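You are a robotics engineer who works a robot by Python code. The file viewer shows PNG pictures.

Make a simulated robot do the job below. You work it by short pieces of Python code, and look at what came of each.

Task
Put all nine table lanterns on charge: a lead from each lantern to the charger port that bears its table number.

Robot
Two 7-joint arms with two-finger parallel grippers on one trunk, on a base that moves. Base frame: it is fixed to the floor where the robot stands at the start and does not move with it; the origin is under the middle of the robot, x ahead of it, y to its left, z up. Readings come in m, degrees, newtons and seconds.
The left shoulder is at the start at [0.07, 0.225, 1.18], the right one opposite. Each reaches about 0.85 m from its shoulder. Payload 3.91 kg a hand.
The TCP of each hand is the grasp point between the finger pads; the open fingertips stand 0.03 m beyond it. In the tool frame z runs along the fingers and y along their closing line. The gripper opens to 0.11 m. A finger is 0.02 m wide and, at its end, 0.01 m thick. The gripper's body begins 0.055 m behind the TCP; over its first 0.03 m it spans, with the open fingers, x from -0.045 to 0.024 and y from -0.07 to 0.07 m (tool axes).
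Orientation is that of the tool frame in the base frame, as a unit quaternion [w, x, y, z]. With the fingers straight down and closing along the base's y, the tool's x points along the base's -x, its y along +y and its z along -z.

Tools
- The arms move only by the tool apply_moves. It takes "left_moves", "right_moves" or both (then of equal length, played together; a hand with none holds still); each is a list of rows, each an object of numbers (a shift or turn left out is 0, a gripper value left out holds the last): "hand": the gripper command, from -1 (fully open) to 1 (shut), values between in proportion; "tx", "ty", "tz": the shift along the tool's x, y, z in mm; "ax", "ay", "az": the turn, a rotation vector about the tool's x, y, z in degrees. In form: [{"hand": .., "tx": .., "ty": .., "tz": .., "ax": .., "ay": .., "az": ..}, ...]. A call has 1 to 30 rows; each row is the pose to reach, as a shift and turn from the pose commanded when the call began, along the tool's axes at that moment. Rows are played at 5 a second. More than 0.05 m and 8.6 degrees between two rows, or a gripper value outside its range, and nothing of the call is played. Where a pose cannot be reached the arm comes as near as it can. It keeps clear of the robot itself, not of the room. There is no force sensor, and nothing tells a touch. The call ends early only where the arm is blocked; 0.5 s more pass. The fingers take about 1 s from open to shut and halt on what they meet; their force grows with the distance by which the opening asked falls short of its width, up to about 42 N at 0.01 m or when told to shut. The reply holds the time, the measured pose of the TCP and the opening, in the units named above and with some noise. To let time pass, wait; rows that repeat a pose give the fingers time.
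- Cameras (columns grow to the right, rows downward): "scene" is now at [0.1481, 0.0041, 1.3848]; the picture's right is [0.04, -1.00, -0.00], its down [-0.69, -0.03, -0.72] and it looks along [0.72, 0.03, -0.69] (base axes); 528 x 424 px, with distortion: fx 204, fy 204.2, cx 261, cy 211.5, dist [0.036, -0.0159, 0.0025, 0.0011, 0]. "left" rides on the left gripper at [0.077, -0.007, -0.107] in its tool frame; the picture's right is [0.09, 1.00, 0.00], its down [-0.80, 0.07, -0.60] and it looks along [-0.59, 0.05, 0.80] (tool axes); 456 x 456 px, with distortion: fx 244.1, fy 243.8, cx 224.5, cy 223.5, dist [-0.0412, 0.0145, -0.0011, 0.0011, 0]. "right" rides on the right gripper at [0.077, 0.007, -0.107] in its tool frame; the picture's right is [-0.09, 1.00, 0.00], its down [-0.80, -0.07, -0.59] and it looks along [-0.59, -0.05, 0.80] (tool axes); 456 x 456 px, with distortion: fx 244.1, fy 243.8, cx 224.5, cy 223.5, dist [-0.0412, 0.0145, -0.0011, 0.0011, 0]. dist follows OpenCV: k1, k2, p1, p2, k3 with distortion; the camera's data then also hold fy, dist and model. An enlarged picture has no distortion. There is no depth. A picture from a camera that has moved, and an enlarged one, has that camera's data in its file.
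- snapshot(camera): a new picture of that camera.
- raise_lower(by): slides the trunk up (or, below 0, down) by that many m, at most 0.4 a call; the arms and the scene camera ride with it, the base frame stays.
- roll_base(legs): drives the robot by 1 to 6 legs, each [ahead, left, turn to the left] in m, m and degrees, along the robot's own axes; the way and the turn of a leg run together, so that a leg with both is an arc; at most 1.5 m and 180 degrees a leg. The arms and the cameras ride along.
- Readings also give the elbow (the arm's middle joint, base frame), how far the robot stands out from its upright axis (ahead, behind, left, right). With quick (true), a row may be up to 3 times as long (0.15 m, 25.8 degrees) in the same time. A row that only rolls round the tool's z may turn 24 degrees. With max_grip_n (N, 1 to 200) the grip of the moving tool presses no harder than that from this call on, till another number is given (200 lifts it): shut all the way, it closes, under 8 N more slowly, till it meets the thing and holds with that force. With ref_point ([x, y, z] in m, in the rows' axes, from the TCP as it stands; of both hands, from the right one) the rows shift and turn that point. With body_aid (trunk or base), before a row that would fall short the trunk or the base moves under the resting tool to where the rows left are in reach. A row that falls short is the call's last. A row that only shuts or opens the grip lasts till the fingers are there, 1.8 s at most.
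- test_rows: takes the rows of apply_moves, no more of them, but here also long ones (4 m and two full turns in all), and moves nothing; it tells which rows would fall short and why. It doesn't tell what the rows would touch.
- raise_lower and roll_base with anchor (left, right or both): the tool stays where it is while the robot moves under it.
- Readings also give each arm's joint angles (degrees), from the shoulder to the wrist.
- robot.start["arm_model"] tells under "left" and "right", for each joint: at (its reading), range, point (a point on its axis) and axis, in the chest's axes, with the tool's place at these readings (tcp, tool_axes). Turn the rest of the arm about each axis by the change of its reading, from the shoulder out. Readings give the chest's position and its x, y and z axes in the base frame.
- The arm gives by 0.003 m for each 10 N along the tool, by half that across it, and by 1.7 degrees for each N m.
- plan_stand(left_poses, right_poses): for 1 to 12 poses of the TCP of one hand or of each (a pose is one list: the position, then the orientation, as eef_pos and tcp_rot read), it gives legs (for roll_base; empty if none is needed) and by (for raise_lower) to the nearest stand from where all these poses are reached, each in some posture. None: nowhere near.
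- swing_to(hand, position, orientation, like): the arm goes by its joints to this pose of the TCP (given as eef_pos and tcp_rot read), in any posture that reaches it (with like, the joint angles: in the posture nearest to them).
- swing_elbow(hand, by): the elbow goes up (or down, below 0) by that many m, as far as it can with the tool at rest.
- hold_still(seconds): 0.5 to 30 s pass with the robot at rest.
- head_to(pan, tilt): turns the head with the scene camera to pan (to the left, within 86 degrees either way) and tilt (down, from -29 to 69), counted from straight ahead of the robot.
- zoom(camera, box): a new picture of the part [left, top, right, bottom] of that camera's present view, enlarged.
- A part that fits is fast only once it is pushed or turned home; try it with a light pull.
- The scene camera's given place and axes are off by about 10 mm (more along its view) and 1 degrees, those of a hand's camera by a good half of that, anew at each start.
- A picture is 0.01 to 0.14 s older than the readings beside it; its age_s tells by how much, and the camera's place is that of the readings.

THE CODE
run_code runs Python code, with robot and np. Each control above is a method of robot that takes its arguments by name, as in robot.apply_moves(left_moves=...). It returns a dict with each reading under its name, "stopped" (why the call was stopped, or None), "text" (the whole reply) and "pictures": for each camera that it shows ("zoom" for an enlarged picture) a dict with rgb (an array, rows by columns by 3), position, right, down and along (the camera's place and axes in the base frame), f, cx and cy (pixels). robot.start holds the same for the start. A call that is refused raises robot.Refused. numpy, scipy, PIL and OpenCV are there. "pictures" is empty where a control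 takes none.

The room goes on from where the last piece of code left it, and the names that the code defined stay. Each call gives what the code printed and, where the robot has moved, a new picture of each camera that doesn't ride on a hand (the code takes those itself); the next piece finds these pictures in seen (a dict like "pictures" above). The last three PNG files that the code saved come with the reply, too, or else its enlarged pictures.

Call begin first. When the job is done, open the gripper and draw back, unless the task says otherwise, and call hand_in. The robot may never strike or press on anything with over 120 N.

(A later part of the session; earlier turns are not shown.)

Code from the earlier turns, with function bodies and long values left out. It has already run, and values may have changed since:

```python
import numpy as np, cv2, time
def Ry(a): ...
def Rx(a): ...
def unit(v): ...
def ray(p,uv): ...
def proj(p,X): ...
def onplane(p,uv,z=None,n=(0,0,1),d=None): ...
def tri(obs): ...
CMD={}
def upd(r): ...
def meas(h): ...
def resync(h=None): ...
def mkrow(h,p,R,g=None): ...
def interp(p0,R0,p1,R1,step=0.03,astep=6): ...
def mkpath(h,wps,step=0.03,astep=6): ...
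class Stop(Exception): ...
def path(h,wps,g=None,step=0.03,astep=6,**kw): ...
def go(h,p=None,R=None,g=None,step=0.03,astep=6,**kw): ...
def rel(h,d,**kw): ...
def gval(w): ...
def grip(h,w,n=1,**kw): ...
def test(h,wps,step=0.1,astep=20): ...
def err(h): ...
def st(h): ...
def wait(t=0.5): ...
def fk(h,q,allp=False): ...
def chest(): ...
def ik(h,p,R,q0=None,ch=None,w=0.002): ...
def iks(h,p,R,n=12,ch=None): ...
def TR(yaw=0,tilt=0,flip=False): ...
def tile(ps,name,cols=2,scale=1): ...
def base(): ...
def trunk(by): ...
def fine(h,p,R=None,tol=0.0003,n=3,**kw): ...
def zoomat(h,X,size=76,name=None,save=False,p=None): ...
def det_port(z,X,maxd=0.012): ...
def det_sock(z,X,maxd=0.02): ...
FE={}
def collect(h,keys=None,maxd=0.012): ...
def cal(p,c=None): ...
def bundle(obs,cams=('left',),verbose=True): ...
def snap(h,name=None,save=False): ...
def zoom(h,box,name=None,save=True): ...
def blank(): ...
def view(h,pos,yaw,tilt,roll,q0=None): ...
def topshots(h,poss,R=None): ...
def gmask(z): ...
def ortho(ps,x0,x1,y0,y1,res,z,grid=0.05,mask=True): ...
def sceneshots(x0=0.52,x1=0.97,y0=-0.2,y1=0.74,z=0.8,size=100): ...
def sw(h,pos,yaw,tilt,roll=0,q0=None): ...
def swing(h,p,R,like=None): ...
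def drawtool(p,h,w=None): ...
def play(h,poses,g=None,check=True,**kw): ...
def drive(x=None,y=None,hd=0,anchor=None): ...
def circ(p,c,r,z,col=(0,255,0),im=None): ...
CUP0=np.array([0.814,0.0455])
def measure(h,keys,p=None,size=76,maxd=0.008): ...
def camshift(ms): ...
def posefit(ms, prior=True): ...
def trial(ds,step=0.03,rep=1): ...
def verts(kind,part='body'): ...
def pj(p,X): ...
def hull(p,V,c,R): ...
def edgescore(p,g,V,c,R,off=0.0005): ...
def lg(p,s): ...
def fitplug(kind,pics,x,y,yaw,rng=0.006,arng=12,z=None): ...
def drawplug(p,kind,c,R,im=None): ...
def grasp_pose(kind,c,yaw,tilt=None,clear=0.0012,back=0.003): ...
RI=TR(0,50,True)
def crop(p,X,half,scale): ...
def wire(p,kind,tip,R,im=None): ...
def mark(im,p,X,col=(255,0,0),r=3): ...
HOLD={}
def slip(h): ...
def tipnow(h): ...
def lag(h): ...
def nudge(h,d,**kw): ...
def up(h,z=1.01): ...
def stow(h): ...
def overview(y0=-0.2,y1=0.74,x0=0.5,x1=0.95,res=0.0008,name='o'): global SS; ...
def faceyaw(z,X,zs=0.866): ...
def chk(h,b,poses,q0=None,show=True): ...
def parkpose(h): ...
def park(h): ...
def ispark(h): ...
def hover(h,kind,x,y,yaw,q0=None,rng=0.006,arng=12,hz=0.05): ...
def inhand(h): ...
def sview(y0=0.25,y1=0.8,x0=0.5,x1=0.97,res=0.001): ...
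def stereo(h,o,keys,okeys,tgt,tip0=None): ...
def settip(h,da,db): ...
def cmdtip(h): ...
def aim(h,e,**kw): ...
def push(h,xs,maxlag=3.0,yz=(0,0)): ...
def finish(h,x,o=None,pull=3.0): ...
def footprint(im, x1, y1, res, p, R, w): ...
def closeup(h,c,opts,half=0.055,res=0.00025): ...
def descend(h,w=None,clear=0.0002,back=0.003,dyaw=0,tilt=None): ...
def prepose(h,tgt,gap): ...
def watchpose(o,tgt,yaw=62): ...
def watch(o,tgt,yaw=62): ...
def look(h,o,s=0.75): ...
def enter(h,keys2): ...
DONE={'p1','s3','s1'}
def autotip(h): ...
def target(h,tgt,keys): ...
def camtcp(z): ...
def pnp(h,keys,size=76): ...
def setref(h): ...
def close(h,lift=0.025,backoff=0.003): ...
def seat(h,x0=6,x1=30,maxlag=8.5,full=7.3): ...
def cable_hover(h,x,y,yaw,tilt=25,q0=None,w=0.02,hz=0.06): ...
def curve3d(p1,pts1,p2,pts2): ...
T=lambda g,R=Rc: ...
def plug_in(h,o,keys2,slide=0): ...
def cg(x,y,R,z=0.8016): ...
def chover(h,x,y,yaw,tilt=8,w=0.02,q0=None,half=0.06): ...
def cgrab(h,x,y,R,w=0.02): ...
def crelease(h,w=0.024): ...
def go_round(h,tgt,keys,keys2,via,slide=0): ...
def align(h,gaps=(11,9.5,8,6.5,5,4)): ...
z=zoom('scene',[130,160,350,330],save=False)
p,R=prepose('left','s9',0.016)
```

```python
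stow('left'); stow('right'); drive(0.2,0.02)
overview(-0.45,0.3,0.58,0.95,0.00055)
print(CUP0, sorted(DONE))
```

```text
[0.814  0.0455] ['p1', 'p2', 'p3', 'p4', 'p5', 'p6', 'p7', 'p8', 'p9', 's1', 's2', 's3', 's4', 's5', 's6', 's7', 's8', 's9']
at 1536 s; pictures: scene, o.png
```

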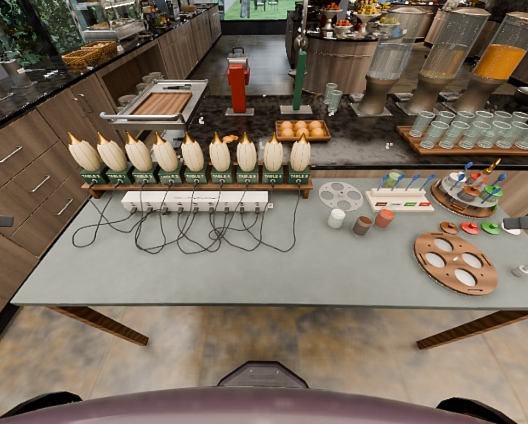

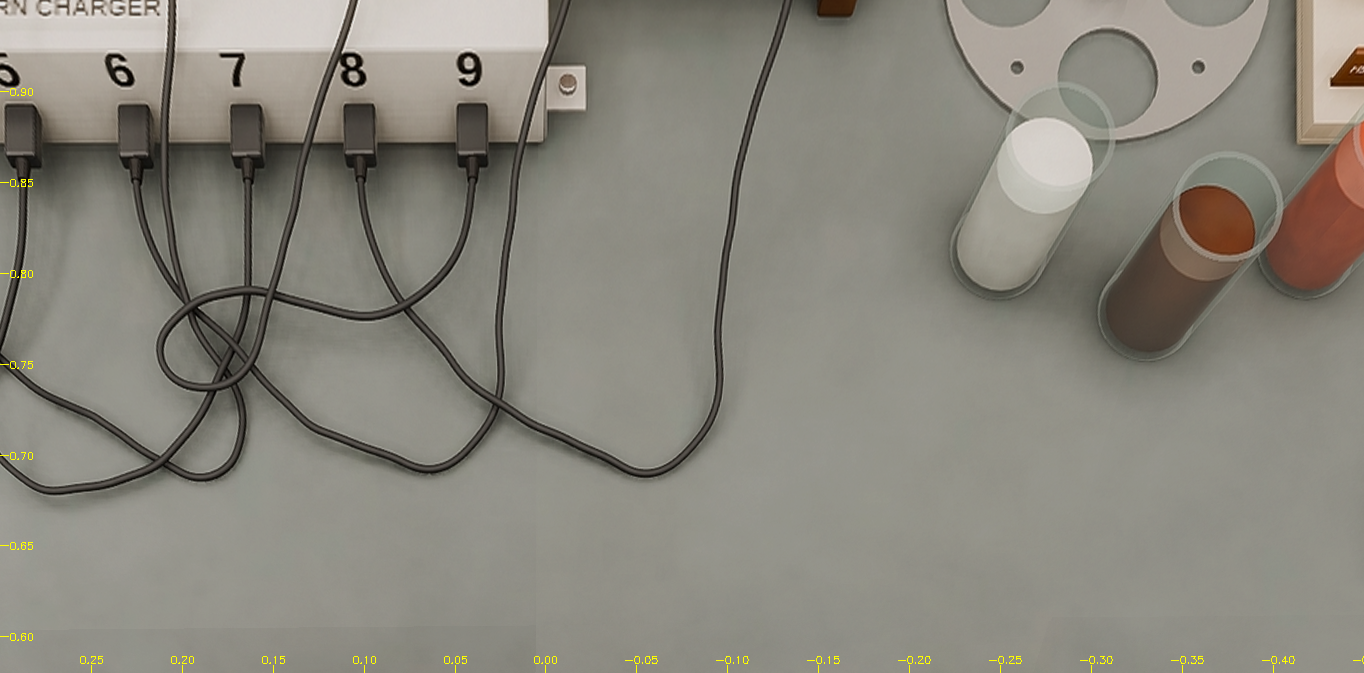

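```python
drive(0.2,0.12)
Rc=chover('right',0.772,0.024,0,tilt=8,w=0.02,q0=[85,40,-110,95,-50,-5,-60]); st('right')
```

```text
right pos [0.7681, 0.024, 0.8932] open 0.0895 q [104.0, 16.5, -123.4, 80.7, -59.6, 10.2, -24.5] elbow [0.5514, -0.1737, 1.2698] err [0.3 0.  0.5] [-0.33  0.09 -0.14] t 1543.7
at 1544 s; pictures: scene, a.png
```

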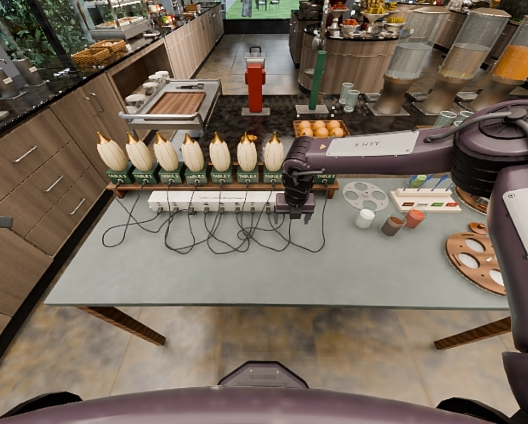

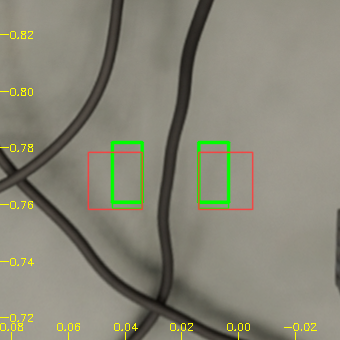

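```python
cgrab('right',0.772,0.024,Rc,0.02)
path('right',[(cg(0.768,0.0,Rc,0.804),Rc),(cg(0.762,-0.045,Rc,0.803),Rc)],step=0.008)
crelease('right',0.02)
a=snap('right')
o=ortho([a],0.68,0.88,-0.14,0.16,0.0005,0.805); tile([a],'b',1,1.3); tile([o],'a',1,1.3)
```

```text
pinch 0.0025
at 1552 s; pictures: scene, b.png, a.png
```

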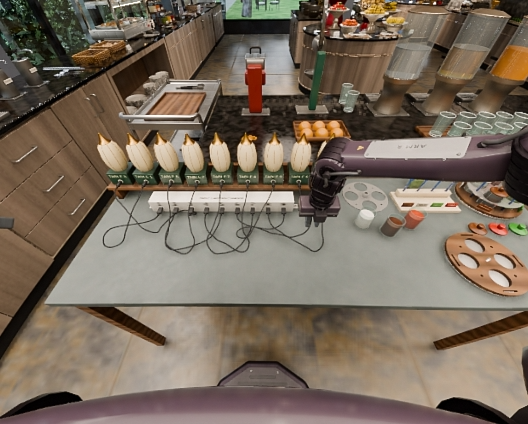

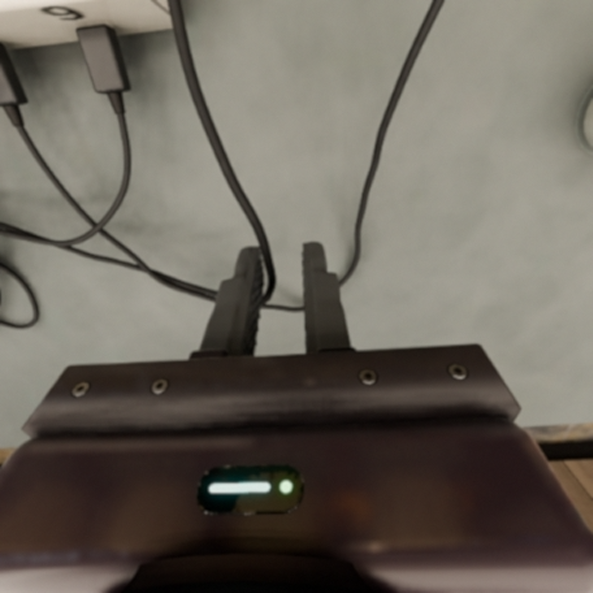

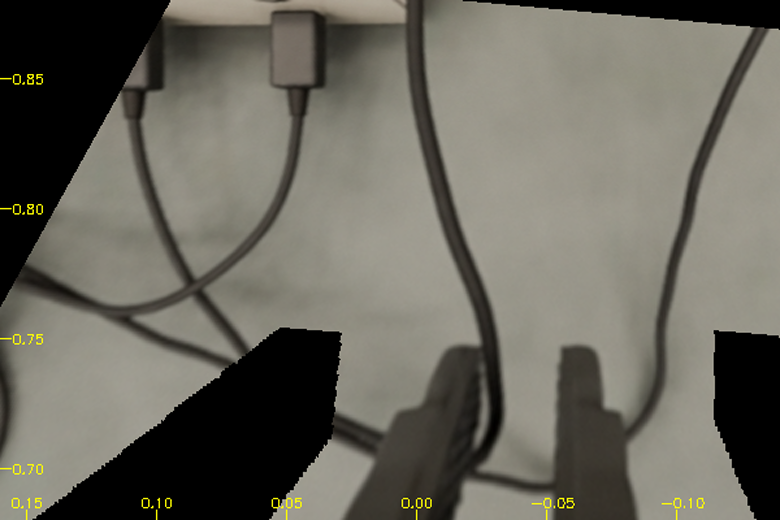

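```python
path('right',[(cg(0.762,-0.06,Rc,0.83),Rc),(cg(0.762,-0.062,Rc,0.8035),Rc)],step=0.008)
a1=snap('right')
grip('right',0.04)
go('right',cg(0.762,-0.05,Rc,0.8035),Rc,step=0.004)
a2=snap('right')
tile([a1,a2],'a',2,1.3)
```

```text
at 1556 s; pictures: scene, a.png
```

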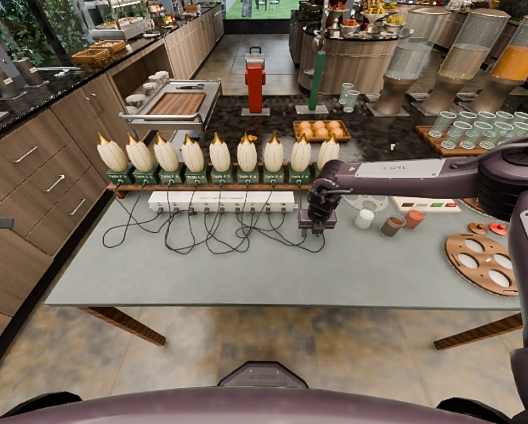

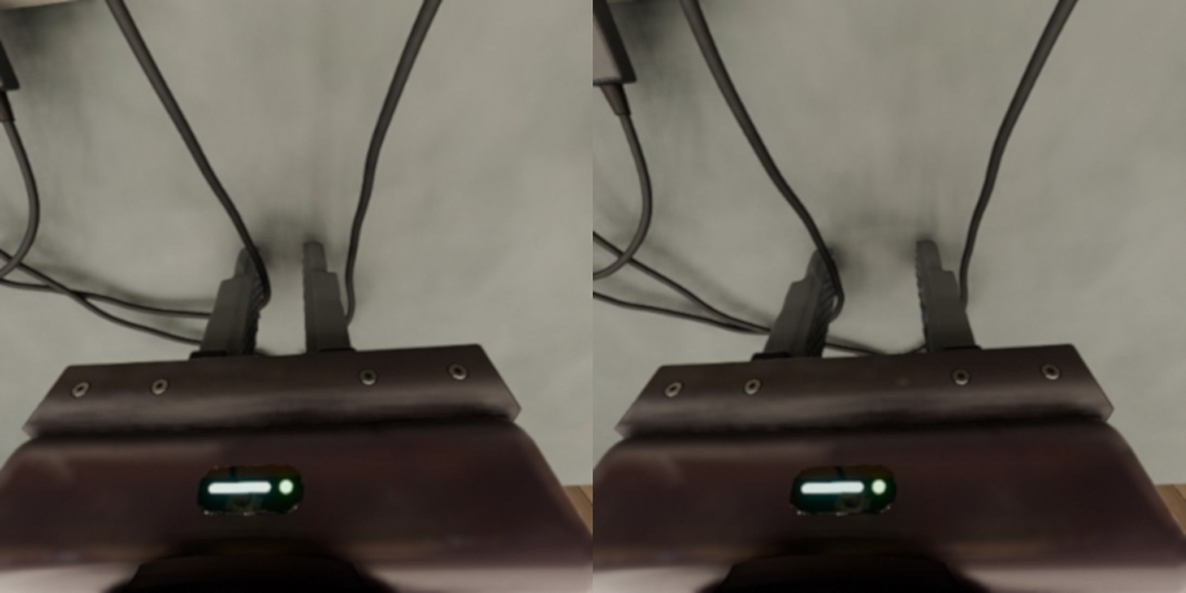

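```python
ims=[]
for y in (-0.035,-0.02,-0.005):
    go('right',cg(0.762,y,Rc,0.8035),Rc,step=0.004); ims.append(snap('right'))
tile(ims,'a',3,1)
```

```text
at 1559 s; pictures: scene, a.png
```

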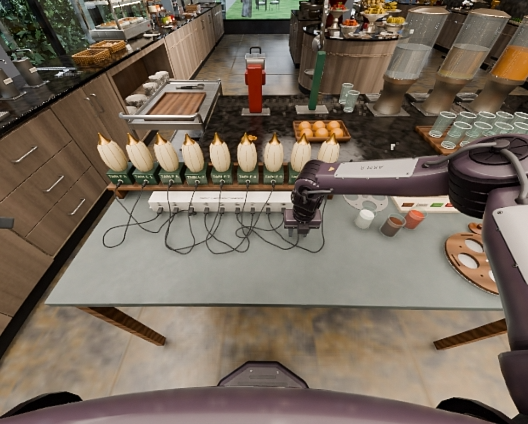

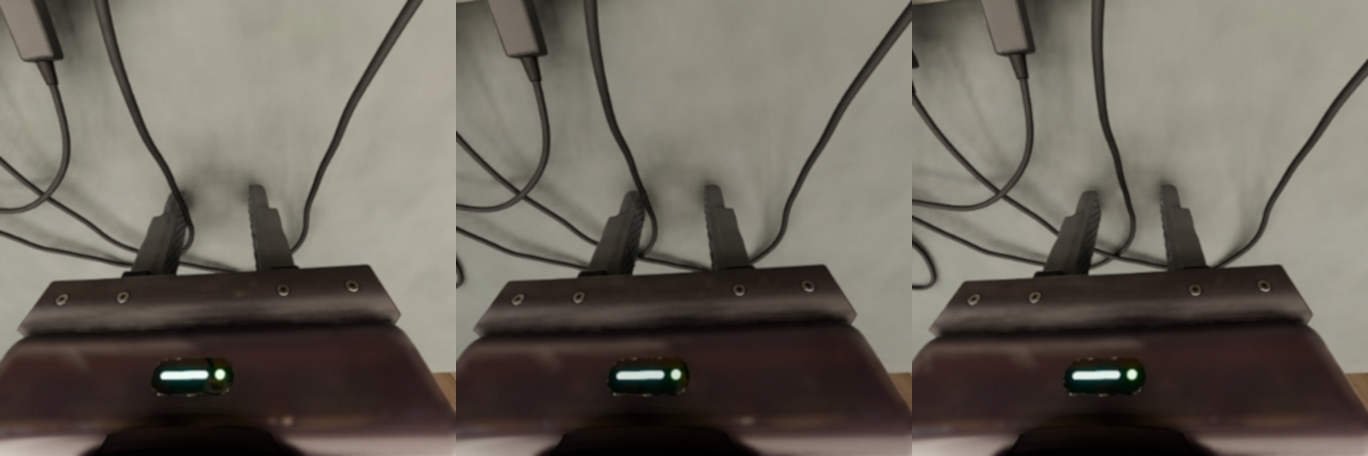

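```python
rel('right',(0,0,0.07),step=0.012)
go('right',CMD['right'][0]+np.array([-0.02,0.02,0.0]),Rc,g=gval(0.09))
a=snap('right')
stow('right')
overview(-0.15,0.2,0.65,0.9,0.0003)
```

```text
at 1568 s; pictures: scene, o.png
```

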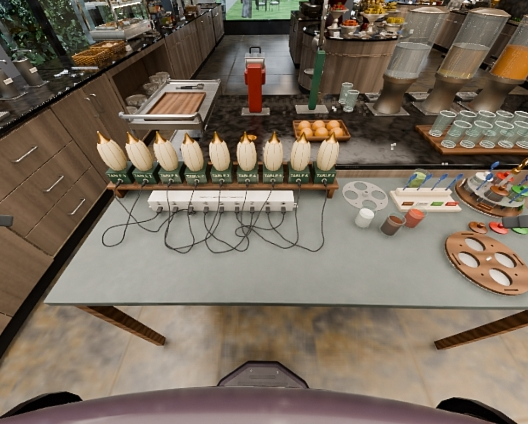

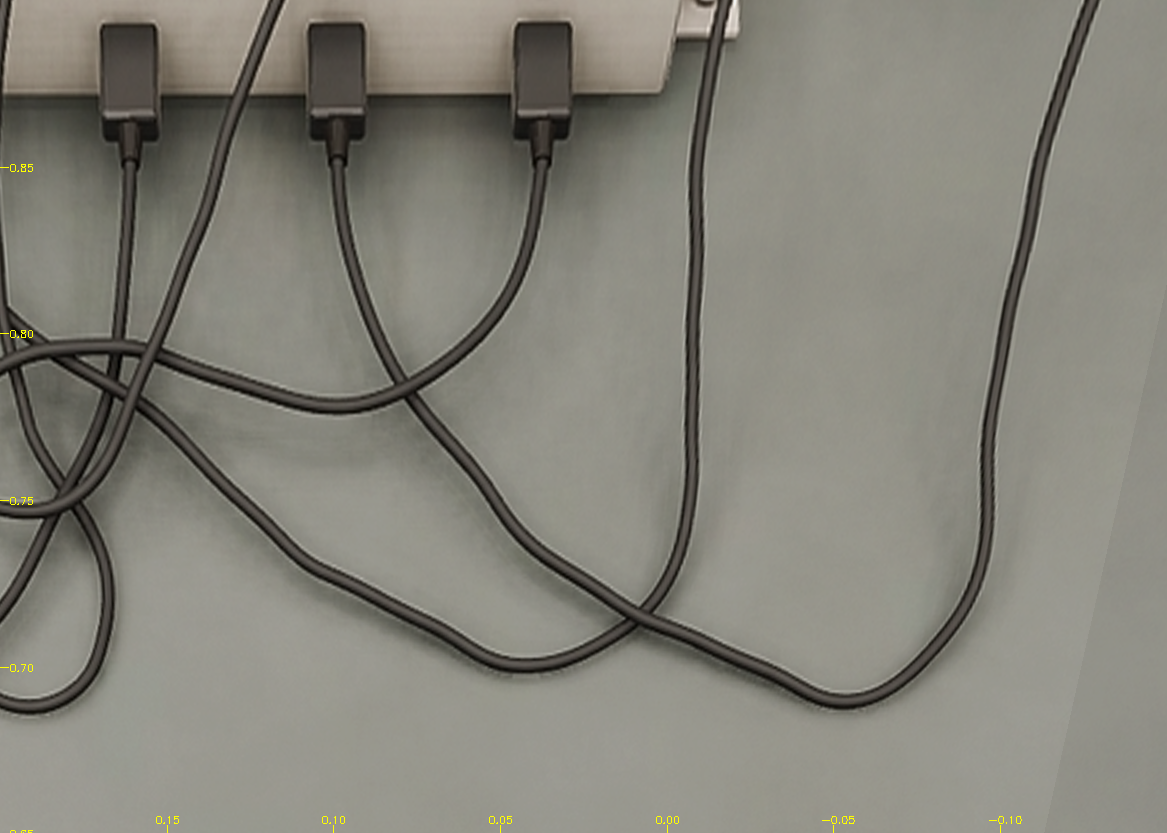

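```python
RC=TR(10,30,True)
pj=np.array([0.775,-0.334,0.8625])
chk('right',(0.2,0.12,0),[(pj,RC),(np.array([0.765,0.025,0.863]),RC),(np.array([0.78,0.025,0.863]),RC)],[70,60,-90,95,-30,0,-70])
swing('right',np.array([0.72,-0.343,1.0]),RC,like=[70,60,-90,95,-30,0,-70])
go('right',pj-0.085*RC[:,2],RC,g=gval(0.076),step=0.02); st('right')
a=snap('right')
o=ortho([a],0.72,0.87,-0.46,-0.2,0.0003,0.877,grid=0.02,mask=False); tile([a],'b',1,1.3); tile([o],'a',1,1)
```

```text
right (0.2, 0.12, 0) [ 0.78 -0.33  0.86] [ 60.  72. -74.  81. -47.  -4. -96.] mg37 elbow [ 0.37 -0.38  1.16]
   right (0.2, 0.12, 0) [0.76 0.02 0.86] [ 75.  35. -91.  95. -58. -34. -51.] mg26 elbow [ 0.52 -0.26  1.14]
   right (0.2, 0.12, 0) [0.78 0.02 0.86] [ 74.  34. -90.  92. -57. -33. -53.] mg27 elbow [ 0.52 -0.26  1.14]
right pos [0.7323, -0.3421, 0.9357] open 0.0764 q [56.4, 83.2, -61.0, 94.6, -55.9, -3.9, -91.7] elbow [0.3156, -0.402, 1.1883] err [-0.8 -0.7 -0.4] [-0.06  0.08 -0.03] t 1571.4
at 1571 s; pictures: scene, b.png, a.png
```

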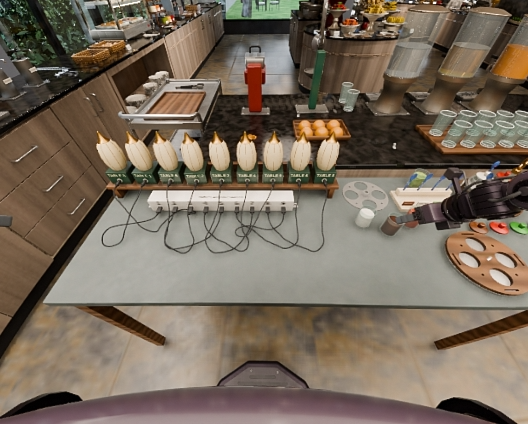

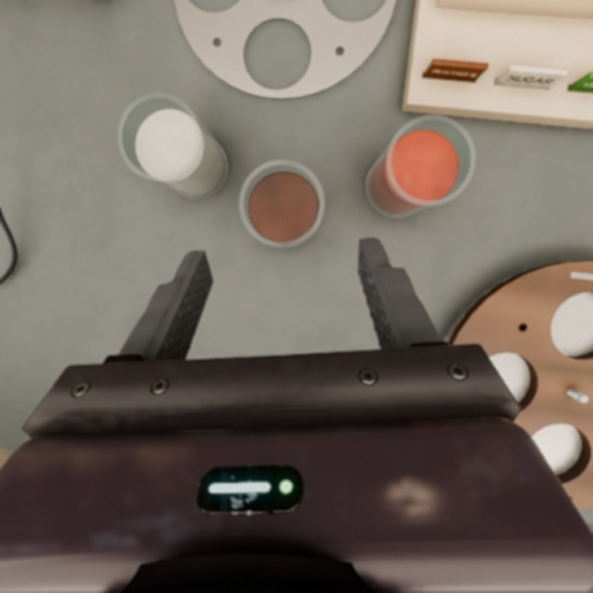

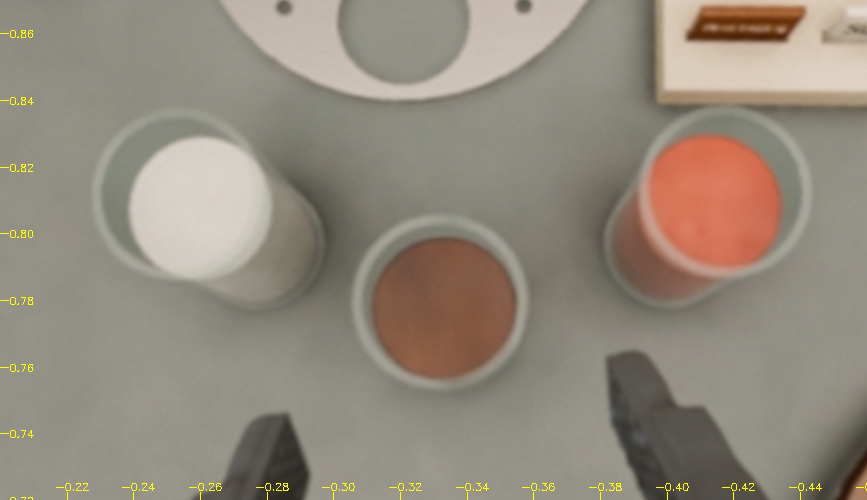

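```python
cj=np.array([0.7797,-0.332]); pj=np.array([0.7738,-0.333,0.8625]); OFFJ=pj[:2]-cj
go('right',pj-0.04*RC[:,2],RC,g=gval(0.072),step=0.012)
go('right',pj,RC,step=0.008); st('right')
a1=snap('right')
grip('right',0,max_grip_n=18); grip('right',0,max_grip_n=18); st('right')
a2=snap('right')
rel('right',(0,0,0.02),step=0.005); st('right')
a3=snap('right')
tile([a1,a2,a3],'a',3,1)
```

```text
right pos [0.7726, -0.3334, 0.8616] open 0.0724 q [53.1, 71.7, -64.0, 81.7, -48.9, -6.5, -97.6] elbow [0.3613, -0.3867, 1.1508] err [-1.2 -0.4 -0.9] [-0.08  0.22 -0.04] t 1573.9
right pos [0.7742, -0.3327, 0.8622] open 0.0529 q [53.1, 71.7, -63.9, 81.8, -48.9, -6.5, -97.6] elbow [0.3613, -0.3867, 1.1508] err [ 0.4  0.3 -0.3] [0.02 0.09 0.11] t 1575.7
right pos [0.7733, -0.331, 0.8826] open 0.0529 q [54.8, 72.6, -62.8, 83.1, -51.9, -6.7, -96.6] elbow [0.3621, -0.3884, 1.156] err [-0.5  2.   0.1] [0.01 0.23 0.1 ] t 1577.0
at 1577 s; pictures: scene, a.png
```

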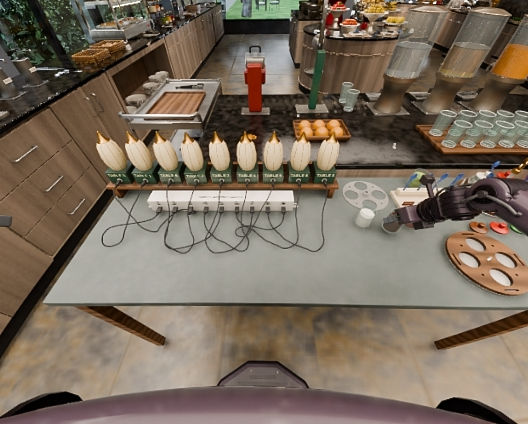

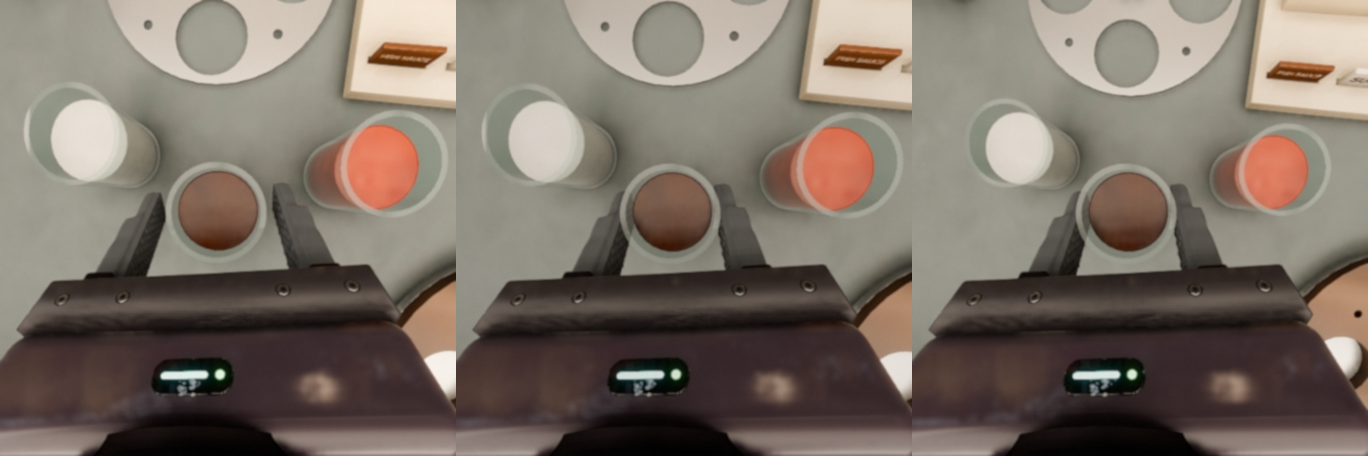

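```python
path('right',[(np.array([0.735,-0.335,0.91]),RC),(np.array([0.70,-0.31,0.93]),RC)],step=0.008)
tj=np.array([0.769,0.027])+OFFJ
path('right',[(np.array([0.70,-0.25,0.93]),RC),(np.array([0.71,-0.05,0.93]),RC)],step=0.014)
path('right',[(np.array([0.74,0.01,0.925]),RC),(np.array([tj[0],tj[1],0.91]),RC)],step=0.008); st('right')
RW=TR(-70,62,True); pw=np.array([0.715,0.19,0.905])
chk('left',(0.2,0.12,0),[(pw,RW),(pw+[0,0,0.1],RW)],[60,50,-80,95,-30,10,-120])
a=snap('right'); tile([a],'a',1,1.4)
```

```text
right pos [0.7628, 0.0255, 0.9092] open 0.0529 q [72.0, 35.6, -78.4, 98.1, -70.3, -36.4, -48.4] elbow [0.5129, -0.265, 1.1336] err [-0.3 -0.5 -0.8] [-0.08  0.22 -0.04] t 1587.9
   left (0.2, 0.12, 0) [0.72 0.19 0.9 ] [  57.   57.  -81.  102.  -22.   13. -123.] mg42 elbow [0.42 0.59 1.11]
   left (0.2, 0.12, 0) [0.72 0.19 1.01] [  64.   61.  -73.  111.  -32.   13. -113.] mg33 elbow [0.42 0.6  1.14]
at 1588 s; pictures: scene, a.png
```

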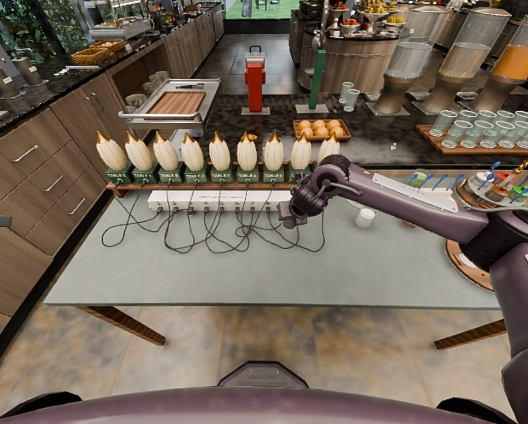

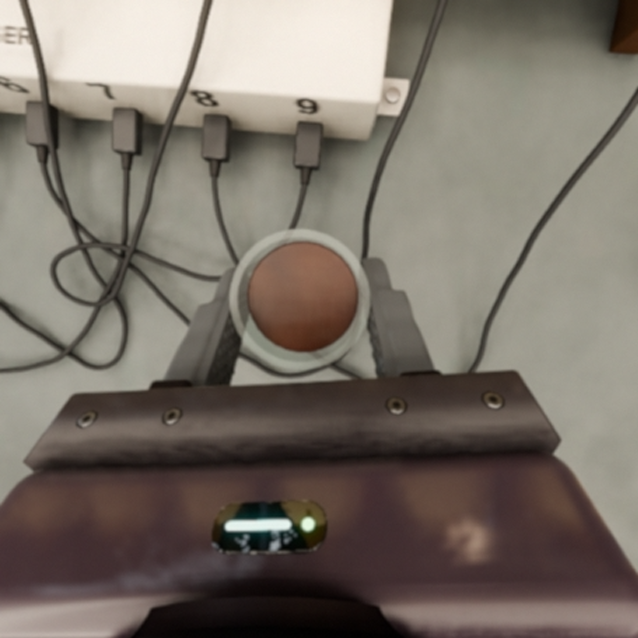

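```python
pw=np.array([0.705,0.19,0.91])
swing('left',np.array([0.66,0.27,1.0]),RW,like=[64,61,-73,111,-32,13,-113])
go('left',pw,RW,g=gval(0.1),step=0.02); st('left')
go('right',np.array([tj[0],tj[1],0.885]),RC,step=0.006)
b=snap('left'); z=zoomat('left',np.array([0.769,0.027,0.815]),size=150)
a=snap('right'); tile([b,z,a],'a',3,1)
```

```text
left pos [0.7059, 0.191, 0.9099] open 0.0998 q [46.5, 57.3, -66.5, 105.2, -29.6, 10.9, -126.1] elbow [0.3994, 0.5844, 1.0939] err [ 0.9  1.  -0.1] [0.06 0.25 0.01] t 1592.7
at 1594 s; pictures: scene, a.png
```

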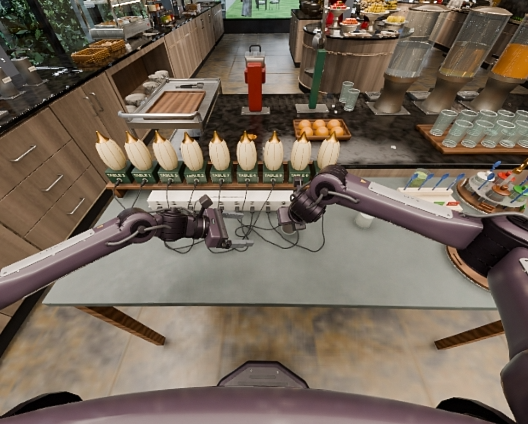

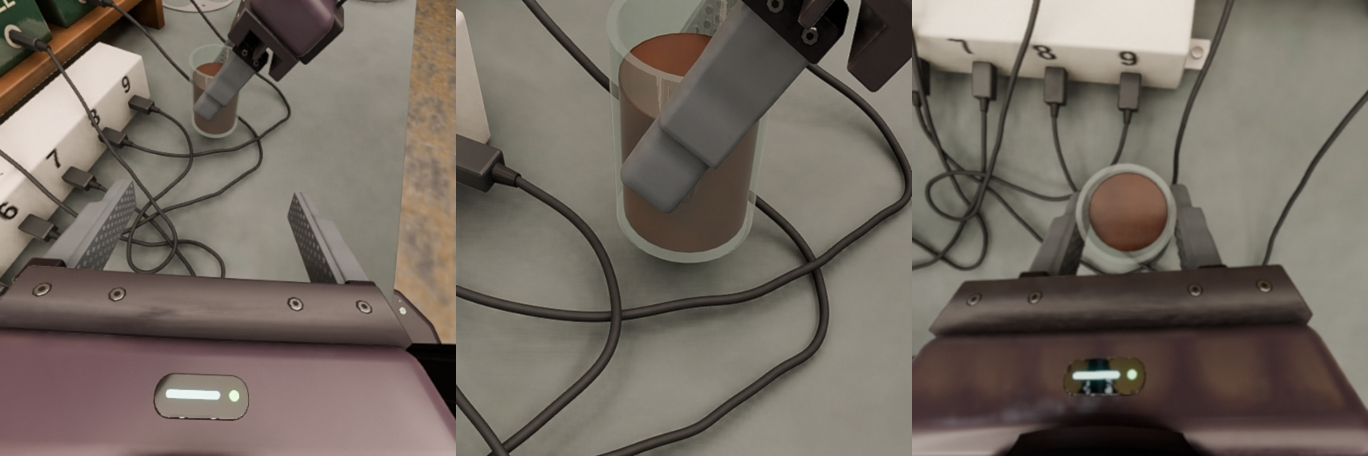

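```python
ims=[]
for zz in (0.876,0.870,0.866):
    go('right',np.array([tj[0],tj[1],zz]),RC,step=0.004)
    ims.append(zoomat('left',np.array([0.769,0.027,0.815]),size=130))
zs=zoomat('scene',np.array([0.769,0.027,0.815]),size=80)
tile(ims,'a',3,1); tile([zs],'b',1,1.3); st('right')
```

```text
right pos [0.764, 0.0261, 0.8658] open 0.0529 q [68.3, 35.5, -81.3, 95.9, -62.6, -38.7, -53.4] elbow [0.506, -0.2636, 1.1166] err [ 0.9  0.1 -0.2] [0.01 0.23 0.1 ] t 1596.5
at 1597 s; pictures: scene, a.png, b.png
```

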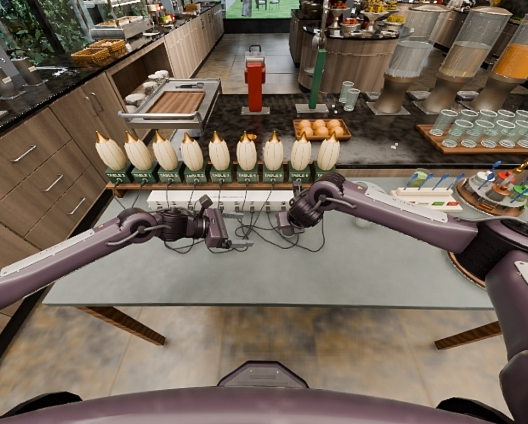

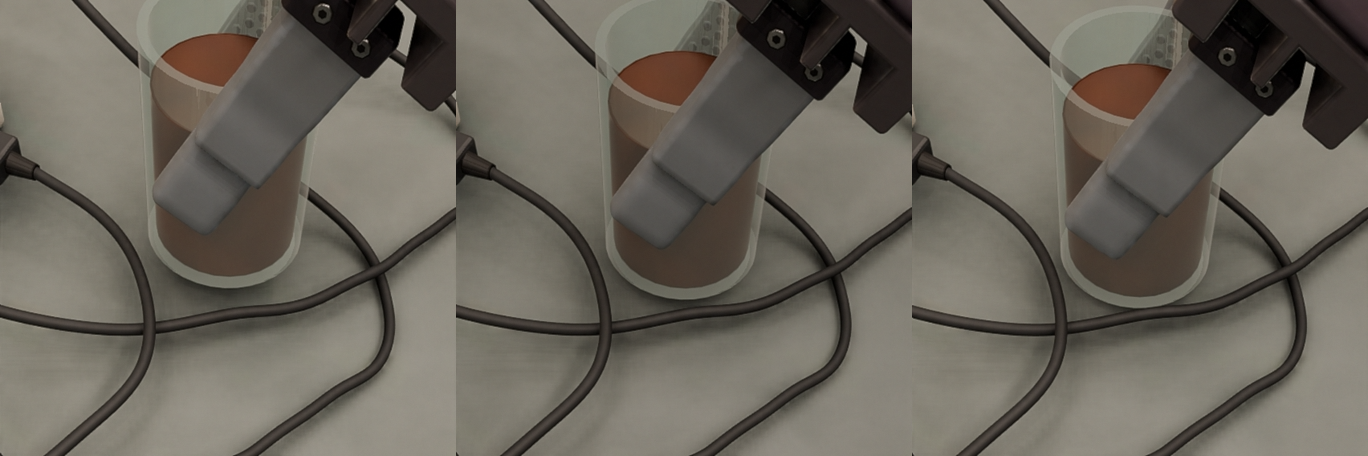

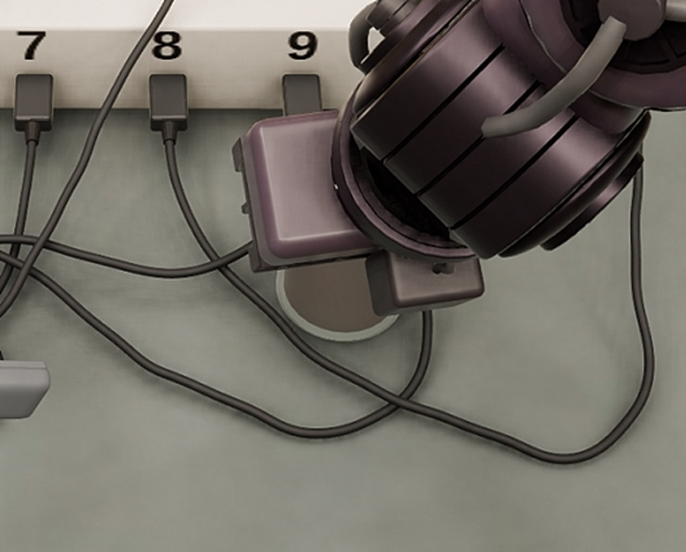

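```python
go('right',np.array([tj[0],tj[1],0.8635]),RC,step=0.003)
tj2=np.array([0.787,0.0255])+OFFJ
go('right',np.array([tj2[0],tj2[1],0.8635]),RC,step=0.003)
i1=zoomat('left',np.array([0.787,0.027,0.815]),size=130)
go('right',np.array([tj2[0],tj2[1],0.8618]),RC,step=0.003); st('right')
i2=zoomat('left',np.array([0.787,0.027,0.815]),size=130)
a=snap('right')
tile([i1,i2,a],'a',3,1)
```

```text
right pos [0.7808, 0.0234, 0.8616] open 0.0529 q [68.6, 34.3, -81.5, 91.6, -60.6, -37.2, -56.7] elbow [0.5109, -0.2585, 1.118] err [-0.3 -1.1 -0.2] [0.02 0.09 0.11] t 1599.6
at 1600 s; pictures: scene, a.png
```

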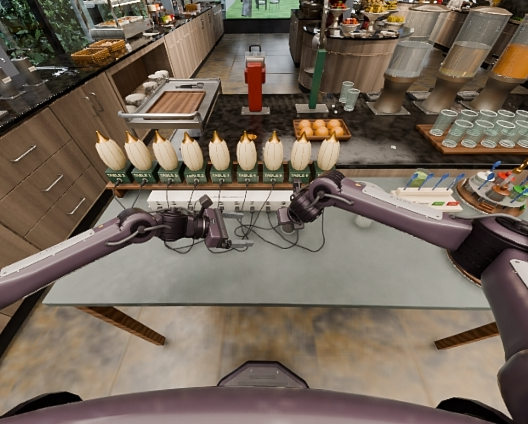

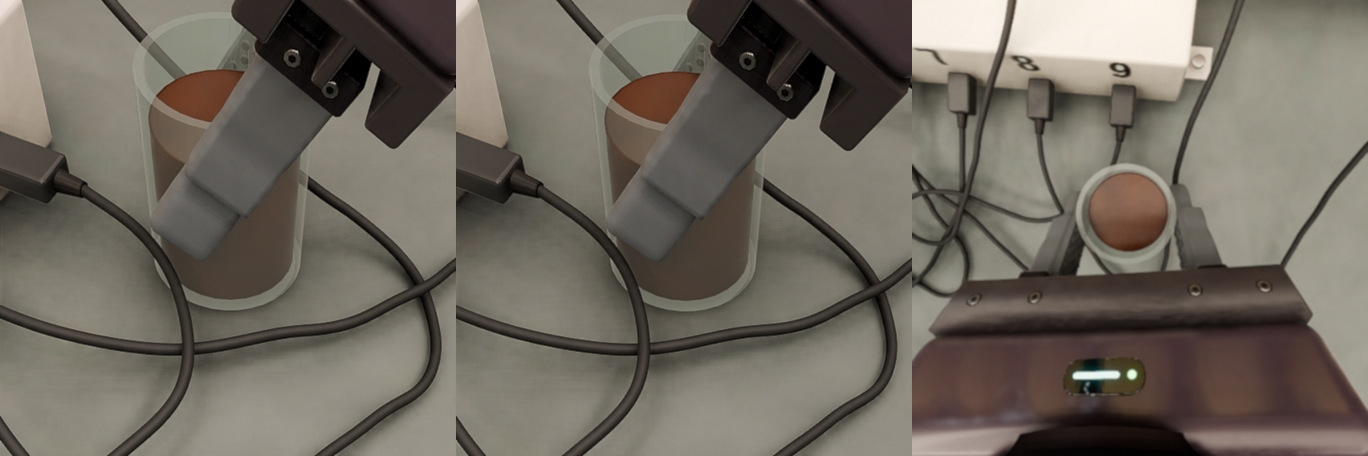

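```python
grip('right',0.06,max_grip_n=200)
grip('right',0.072)
i1=zoomat('left',np.array([0.787,0.027,0.815]),size=130)
p0=CMD['right'][0].copy()
go('right',p0-0.085*RC[:,2],RC,step=0.008)
i2=zoomat('left',np.array([0.787,0.027,0.815]),size=130)
a=snap('right')
o=ortho([a],0.73,0.88,-0.06,0.14,0.0003,0.877,grid=0.02,mask=False)
tile([i1,i2,a],'a',3,1); tile([o],'b',1,1)
```

```text
at 1604 s; pictures: scene, a.png, b.png
```

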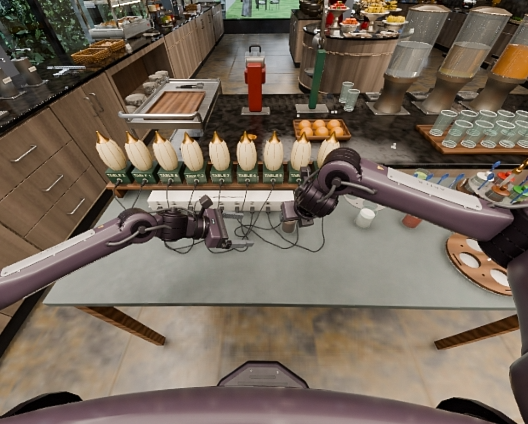

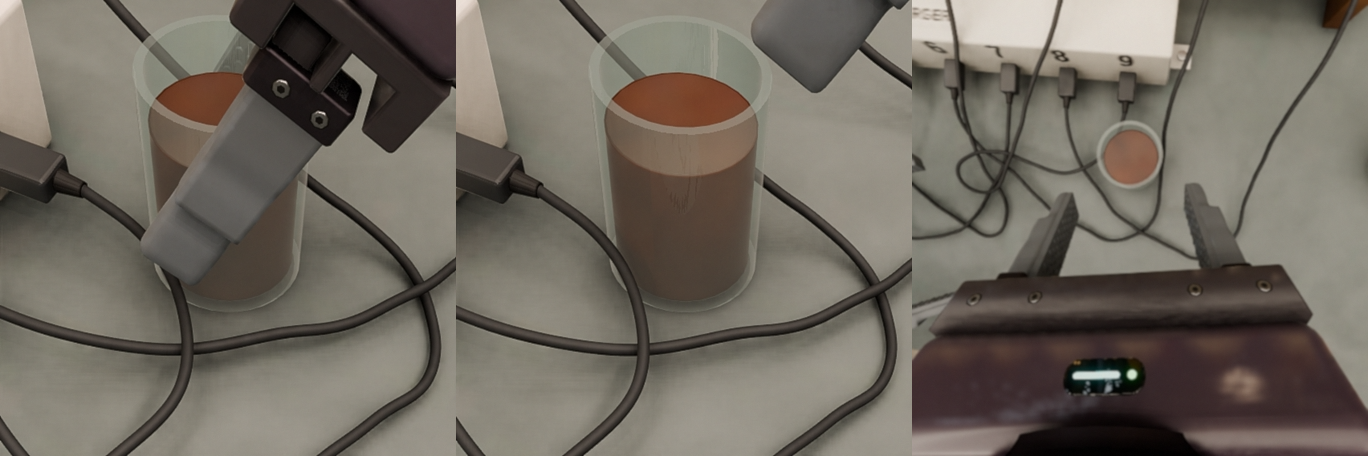

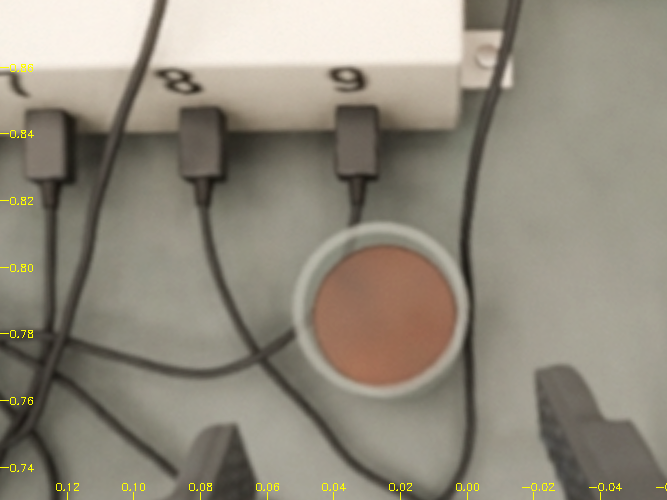

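```python
stow('left')
up('right',1.01)
INS={}
def insp(h,y,keys):
    p=np.array([0.80,y,1.0])
    if np.linalg.norm(CMD[h][1]-RI)>1.0 or CMD[h][0][0]<0.55: swing(h,np.array([0.74,y,1.01]),RI,like=[70,60,-85,100,-30,-30,-80])
    go(h,p,RI,g=gval(0.11),step=0.03)
    for k in keys:
        X=FE[k].copy()
        if k[0]=='s': X[0]=0.954
        INS[k]=zoomat(h,X+[-0.012,0,0],size=76)
drive(0.2,0.2)
insp('right',-0.07,['s8','s6'])
insp('right',0.07,['s9','p9','p8'])
insp('right',0.2,['s4','p7','p6','s7','p5'])
stow('right')
insp('left',0.38,['p4','p3','s2'])
drive(0.2,0.33)
insp('left',0.50,['p2','p1','s5'])
insp('left',0.63,['s1','s3'])
stow('left')
tile([INS['s%d'%i] for i in range(1,10)],'a',5,0.6); tile([INS['p%d'%i] for i in range(1,10)],'b',5,0.6)
```

```text
at 1635 s; pictures: scene, a.png, b.png
```

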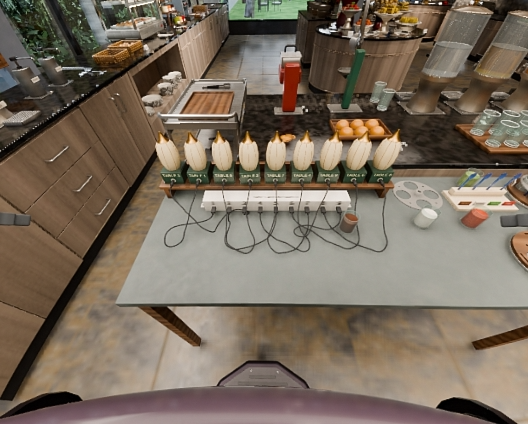

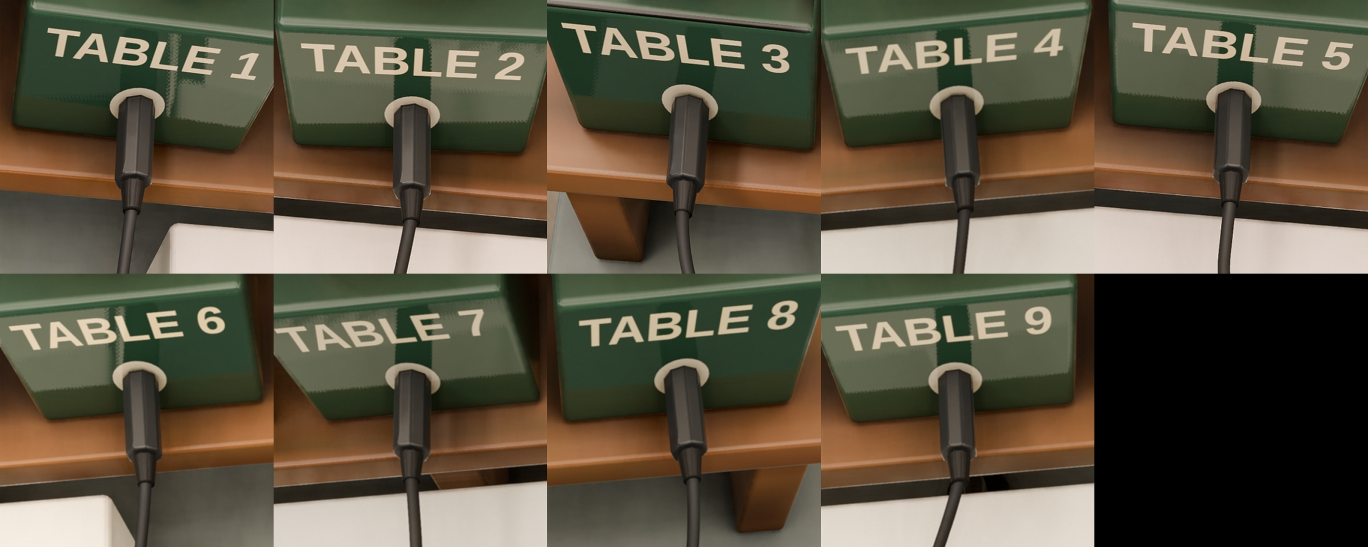

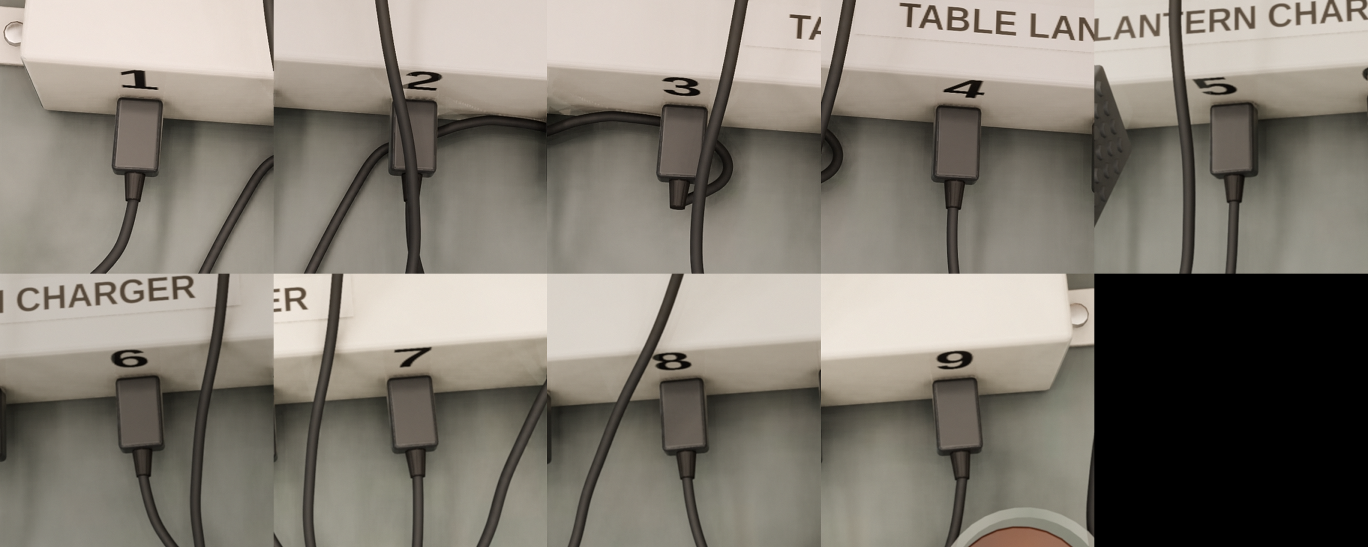

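```python
overview(-0.2,0.76,0.6,1.06,0.0007)
s0=robot.start['pictures']['scene']; print(s0['position'],s0['along'])
from PIL import Image
Image.fromarray(s0['rgb']).resize((1056,848),Image.LANCZOS).save('s0.png')
```

```text
[0.1481 0.0041 1.3848] [ 0.7201  0.0318 -0.6932]
at 1635 s; pictures: o.png, s0.png
```

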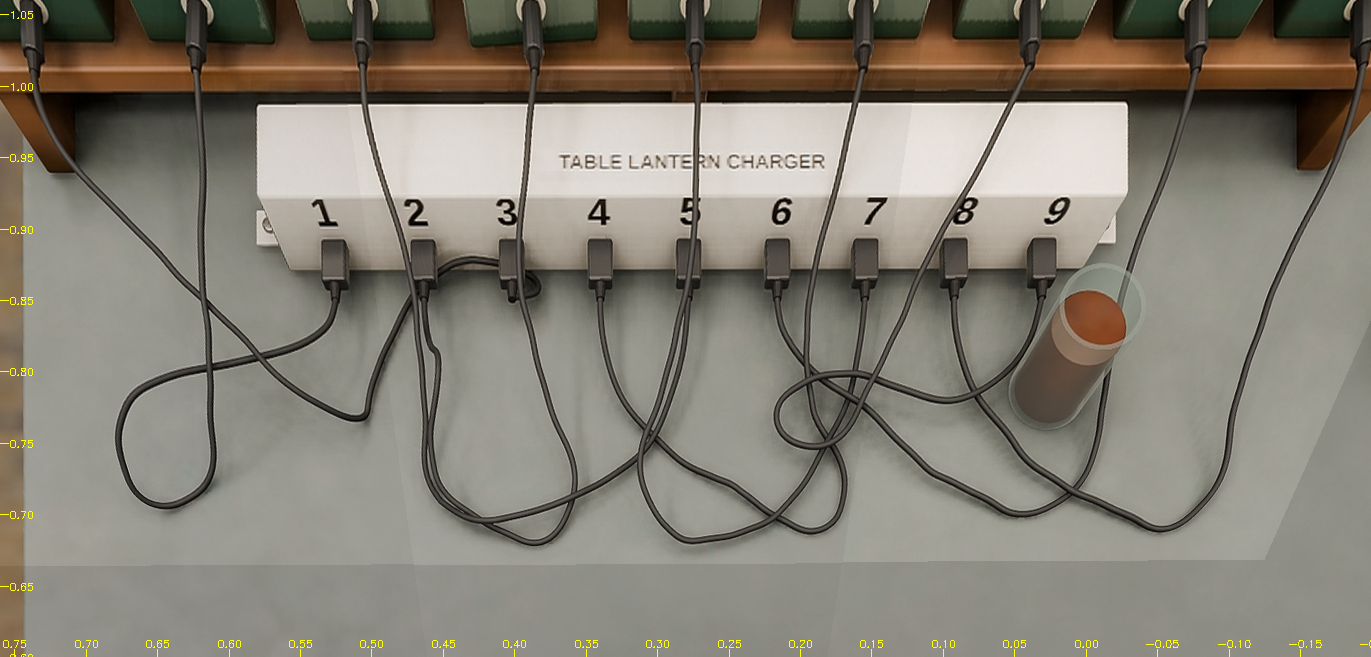

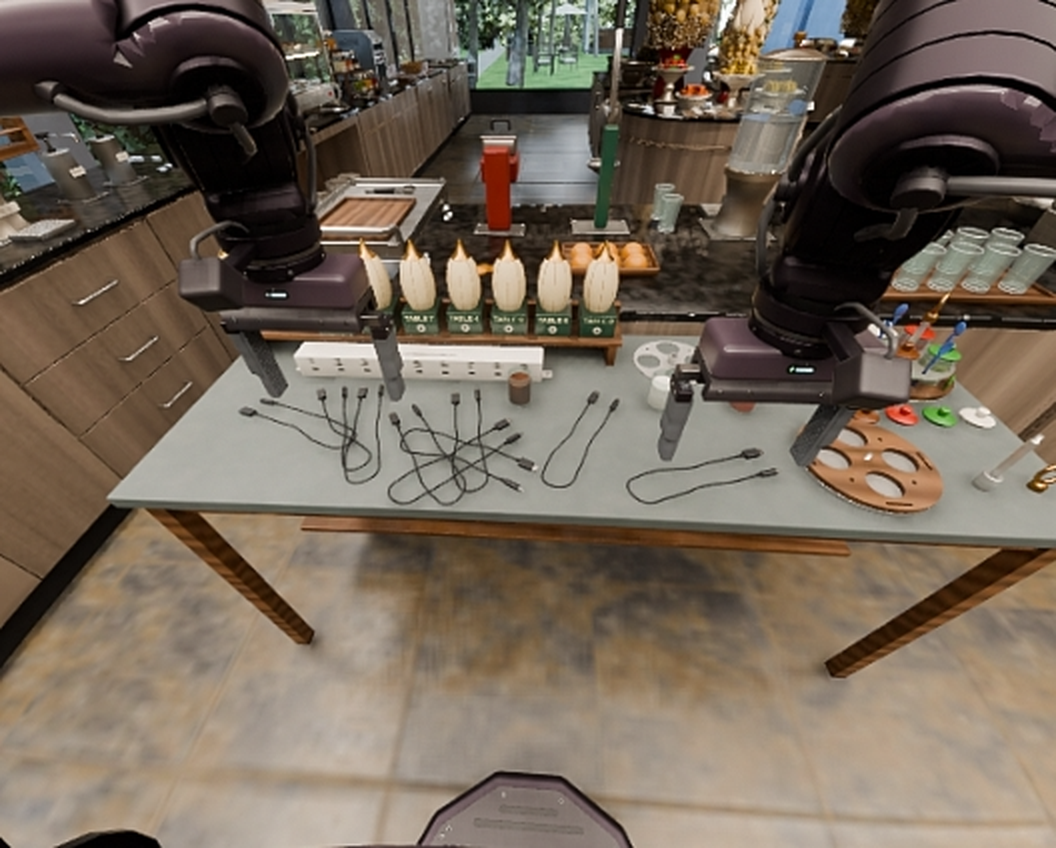

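```python
grip('left',0.11); grip('right',0.11,max_grip_n=200)
drive(0.0,0.0)
wait(3)
a=snap('scene')
o0=ortho([s0],0.55,1.05,-1.0,0.3,0.001,0.803,grid=0.1,mask=False); o1=ortho([a],0.55,1.05,-1.0,0.3,0.001,0.803,grid=0.1,mask=False)
tile([o0,o1],'a',1,1)
z=zoom('scene',[95,105,345,285],save=False); tile([z],'b',1,2)
st('left'); st('right')
```

```text
Traceback (most recent call last):
  File "code196", line 5, in <module>
    o0=ortho([s0],0.55,1.05,-1.0,0.3,0.001,0.803,grid=0.1,mask=False); o1=ortho([a],0.55,1.05,-1.0,0.3,0.001,0.803,grid=0.1,mask=False)
  File "code16", line 25, in ortho
    p=cal(p);D=P-p['position'];d=D@p['along'];u=(D@p['right'])/d*p['f']+p['cx'];v=(D@p['down'])/d*p['f']+p['cy']
KeyError: 'cam'
at 1642 s; pictures: scene
```

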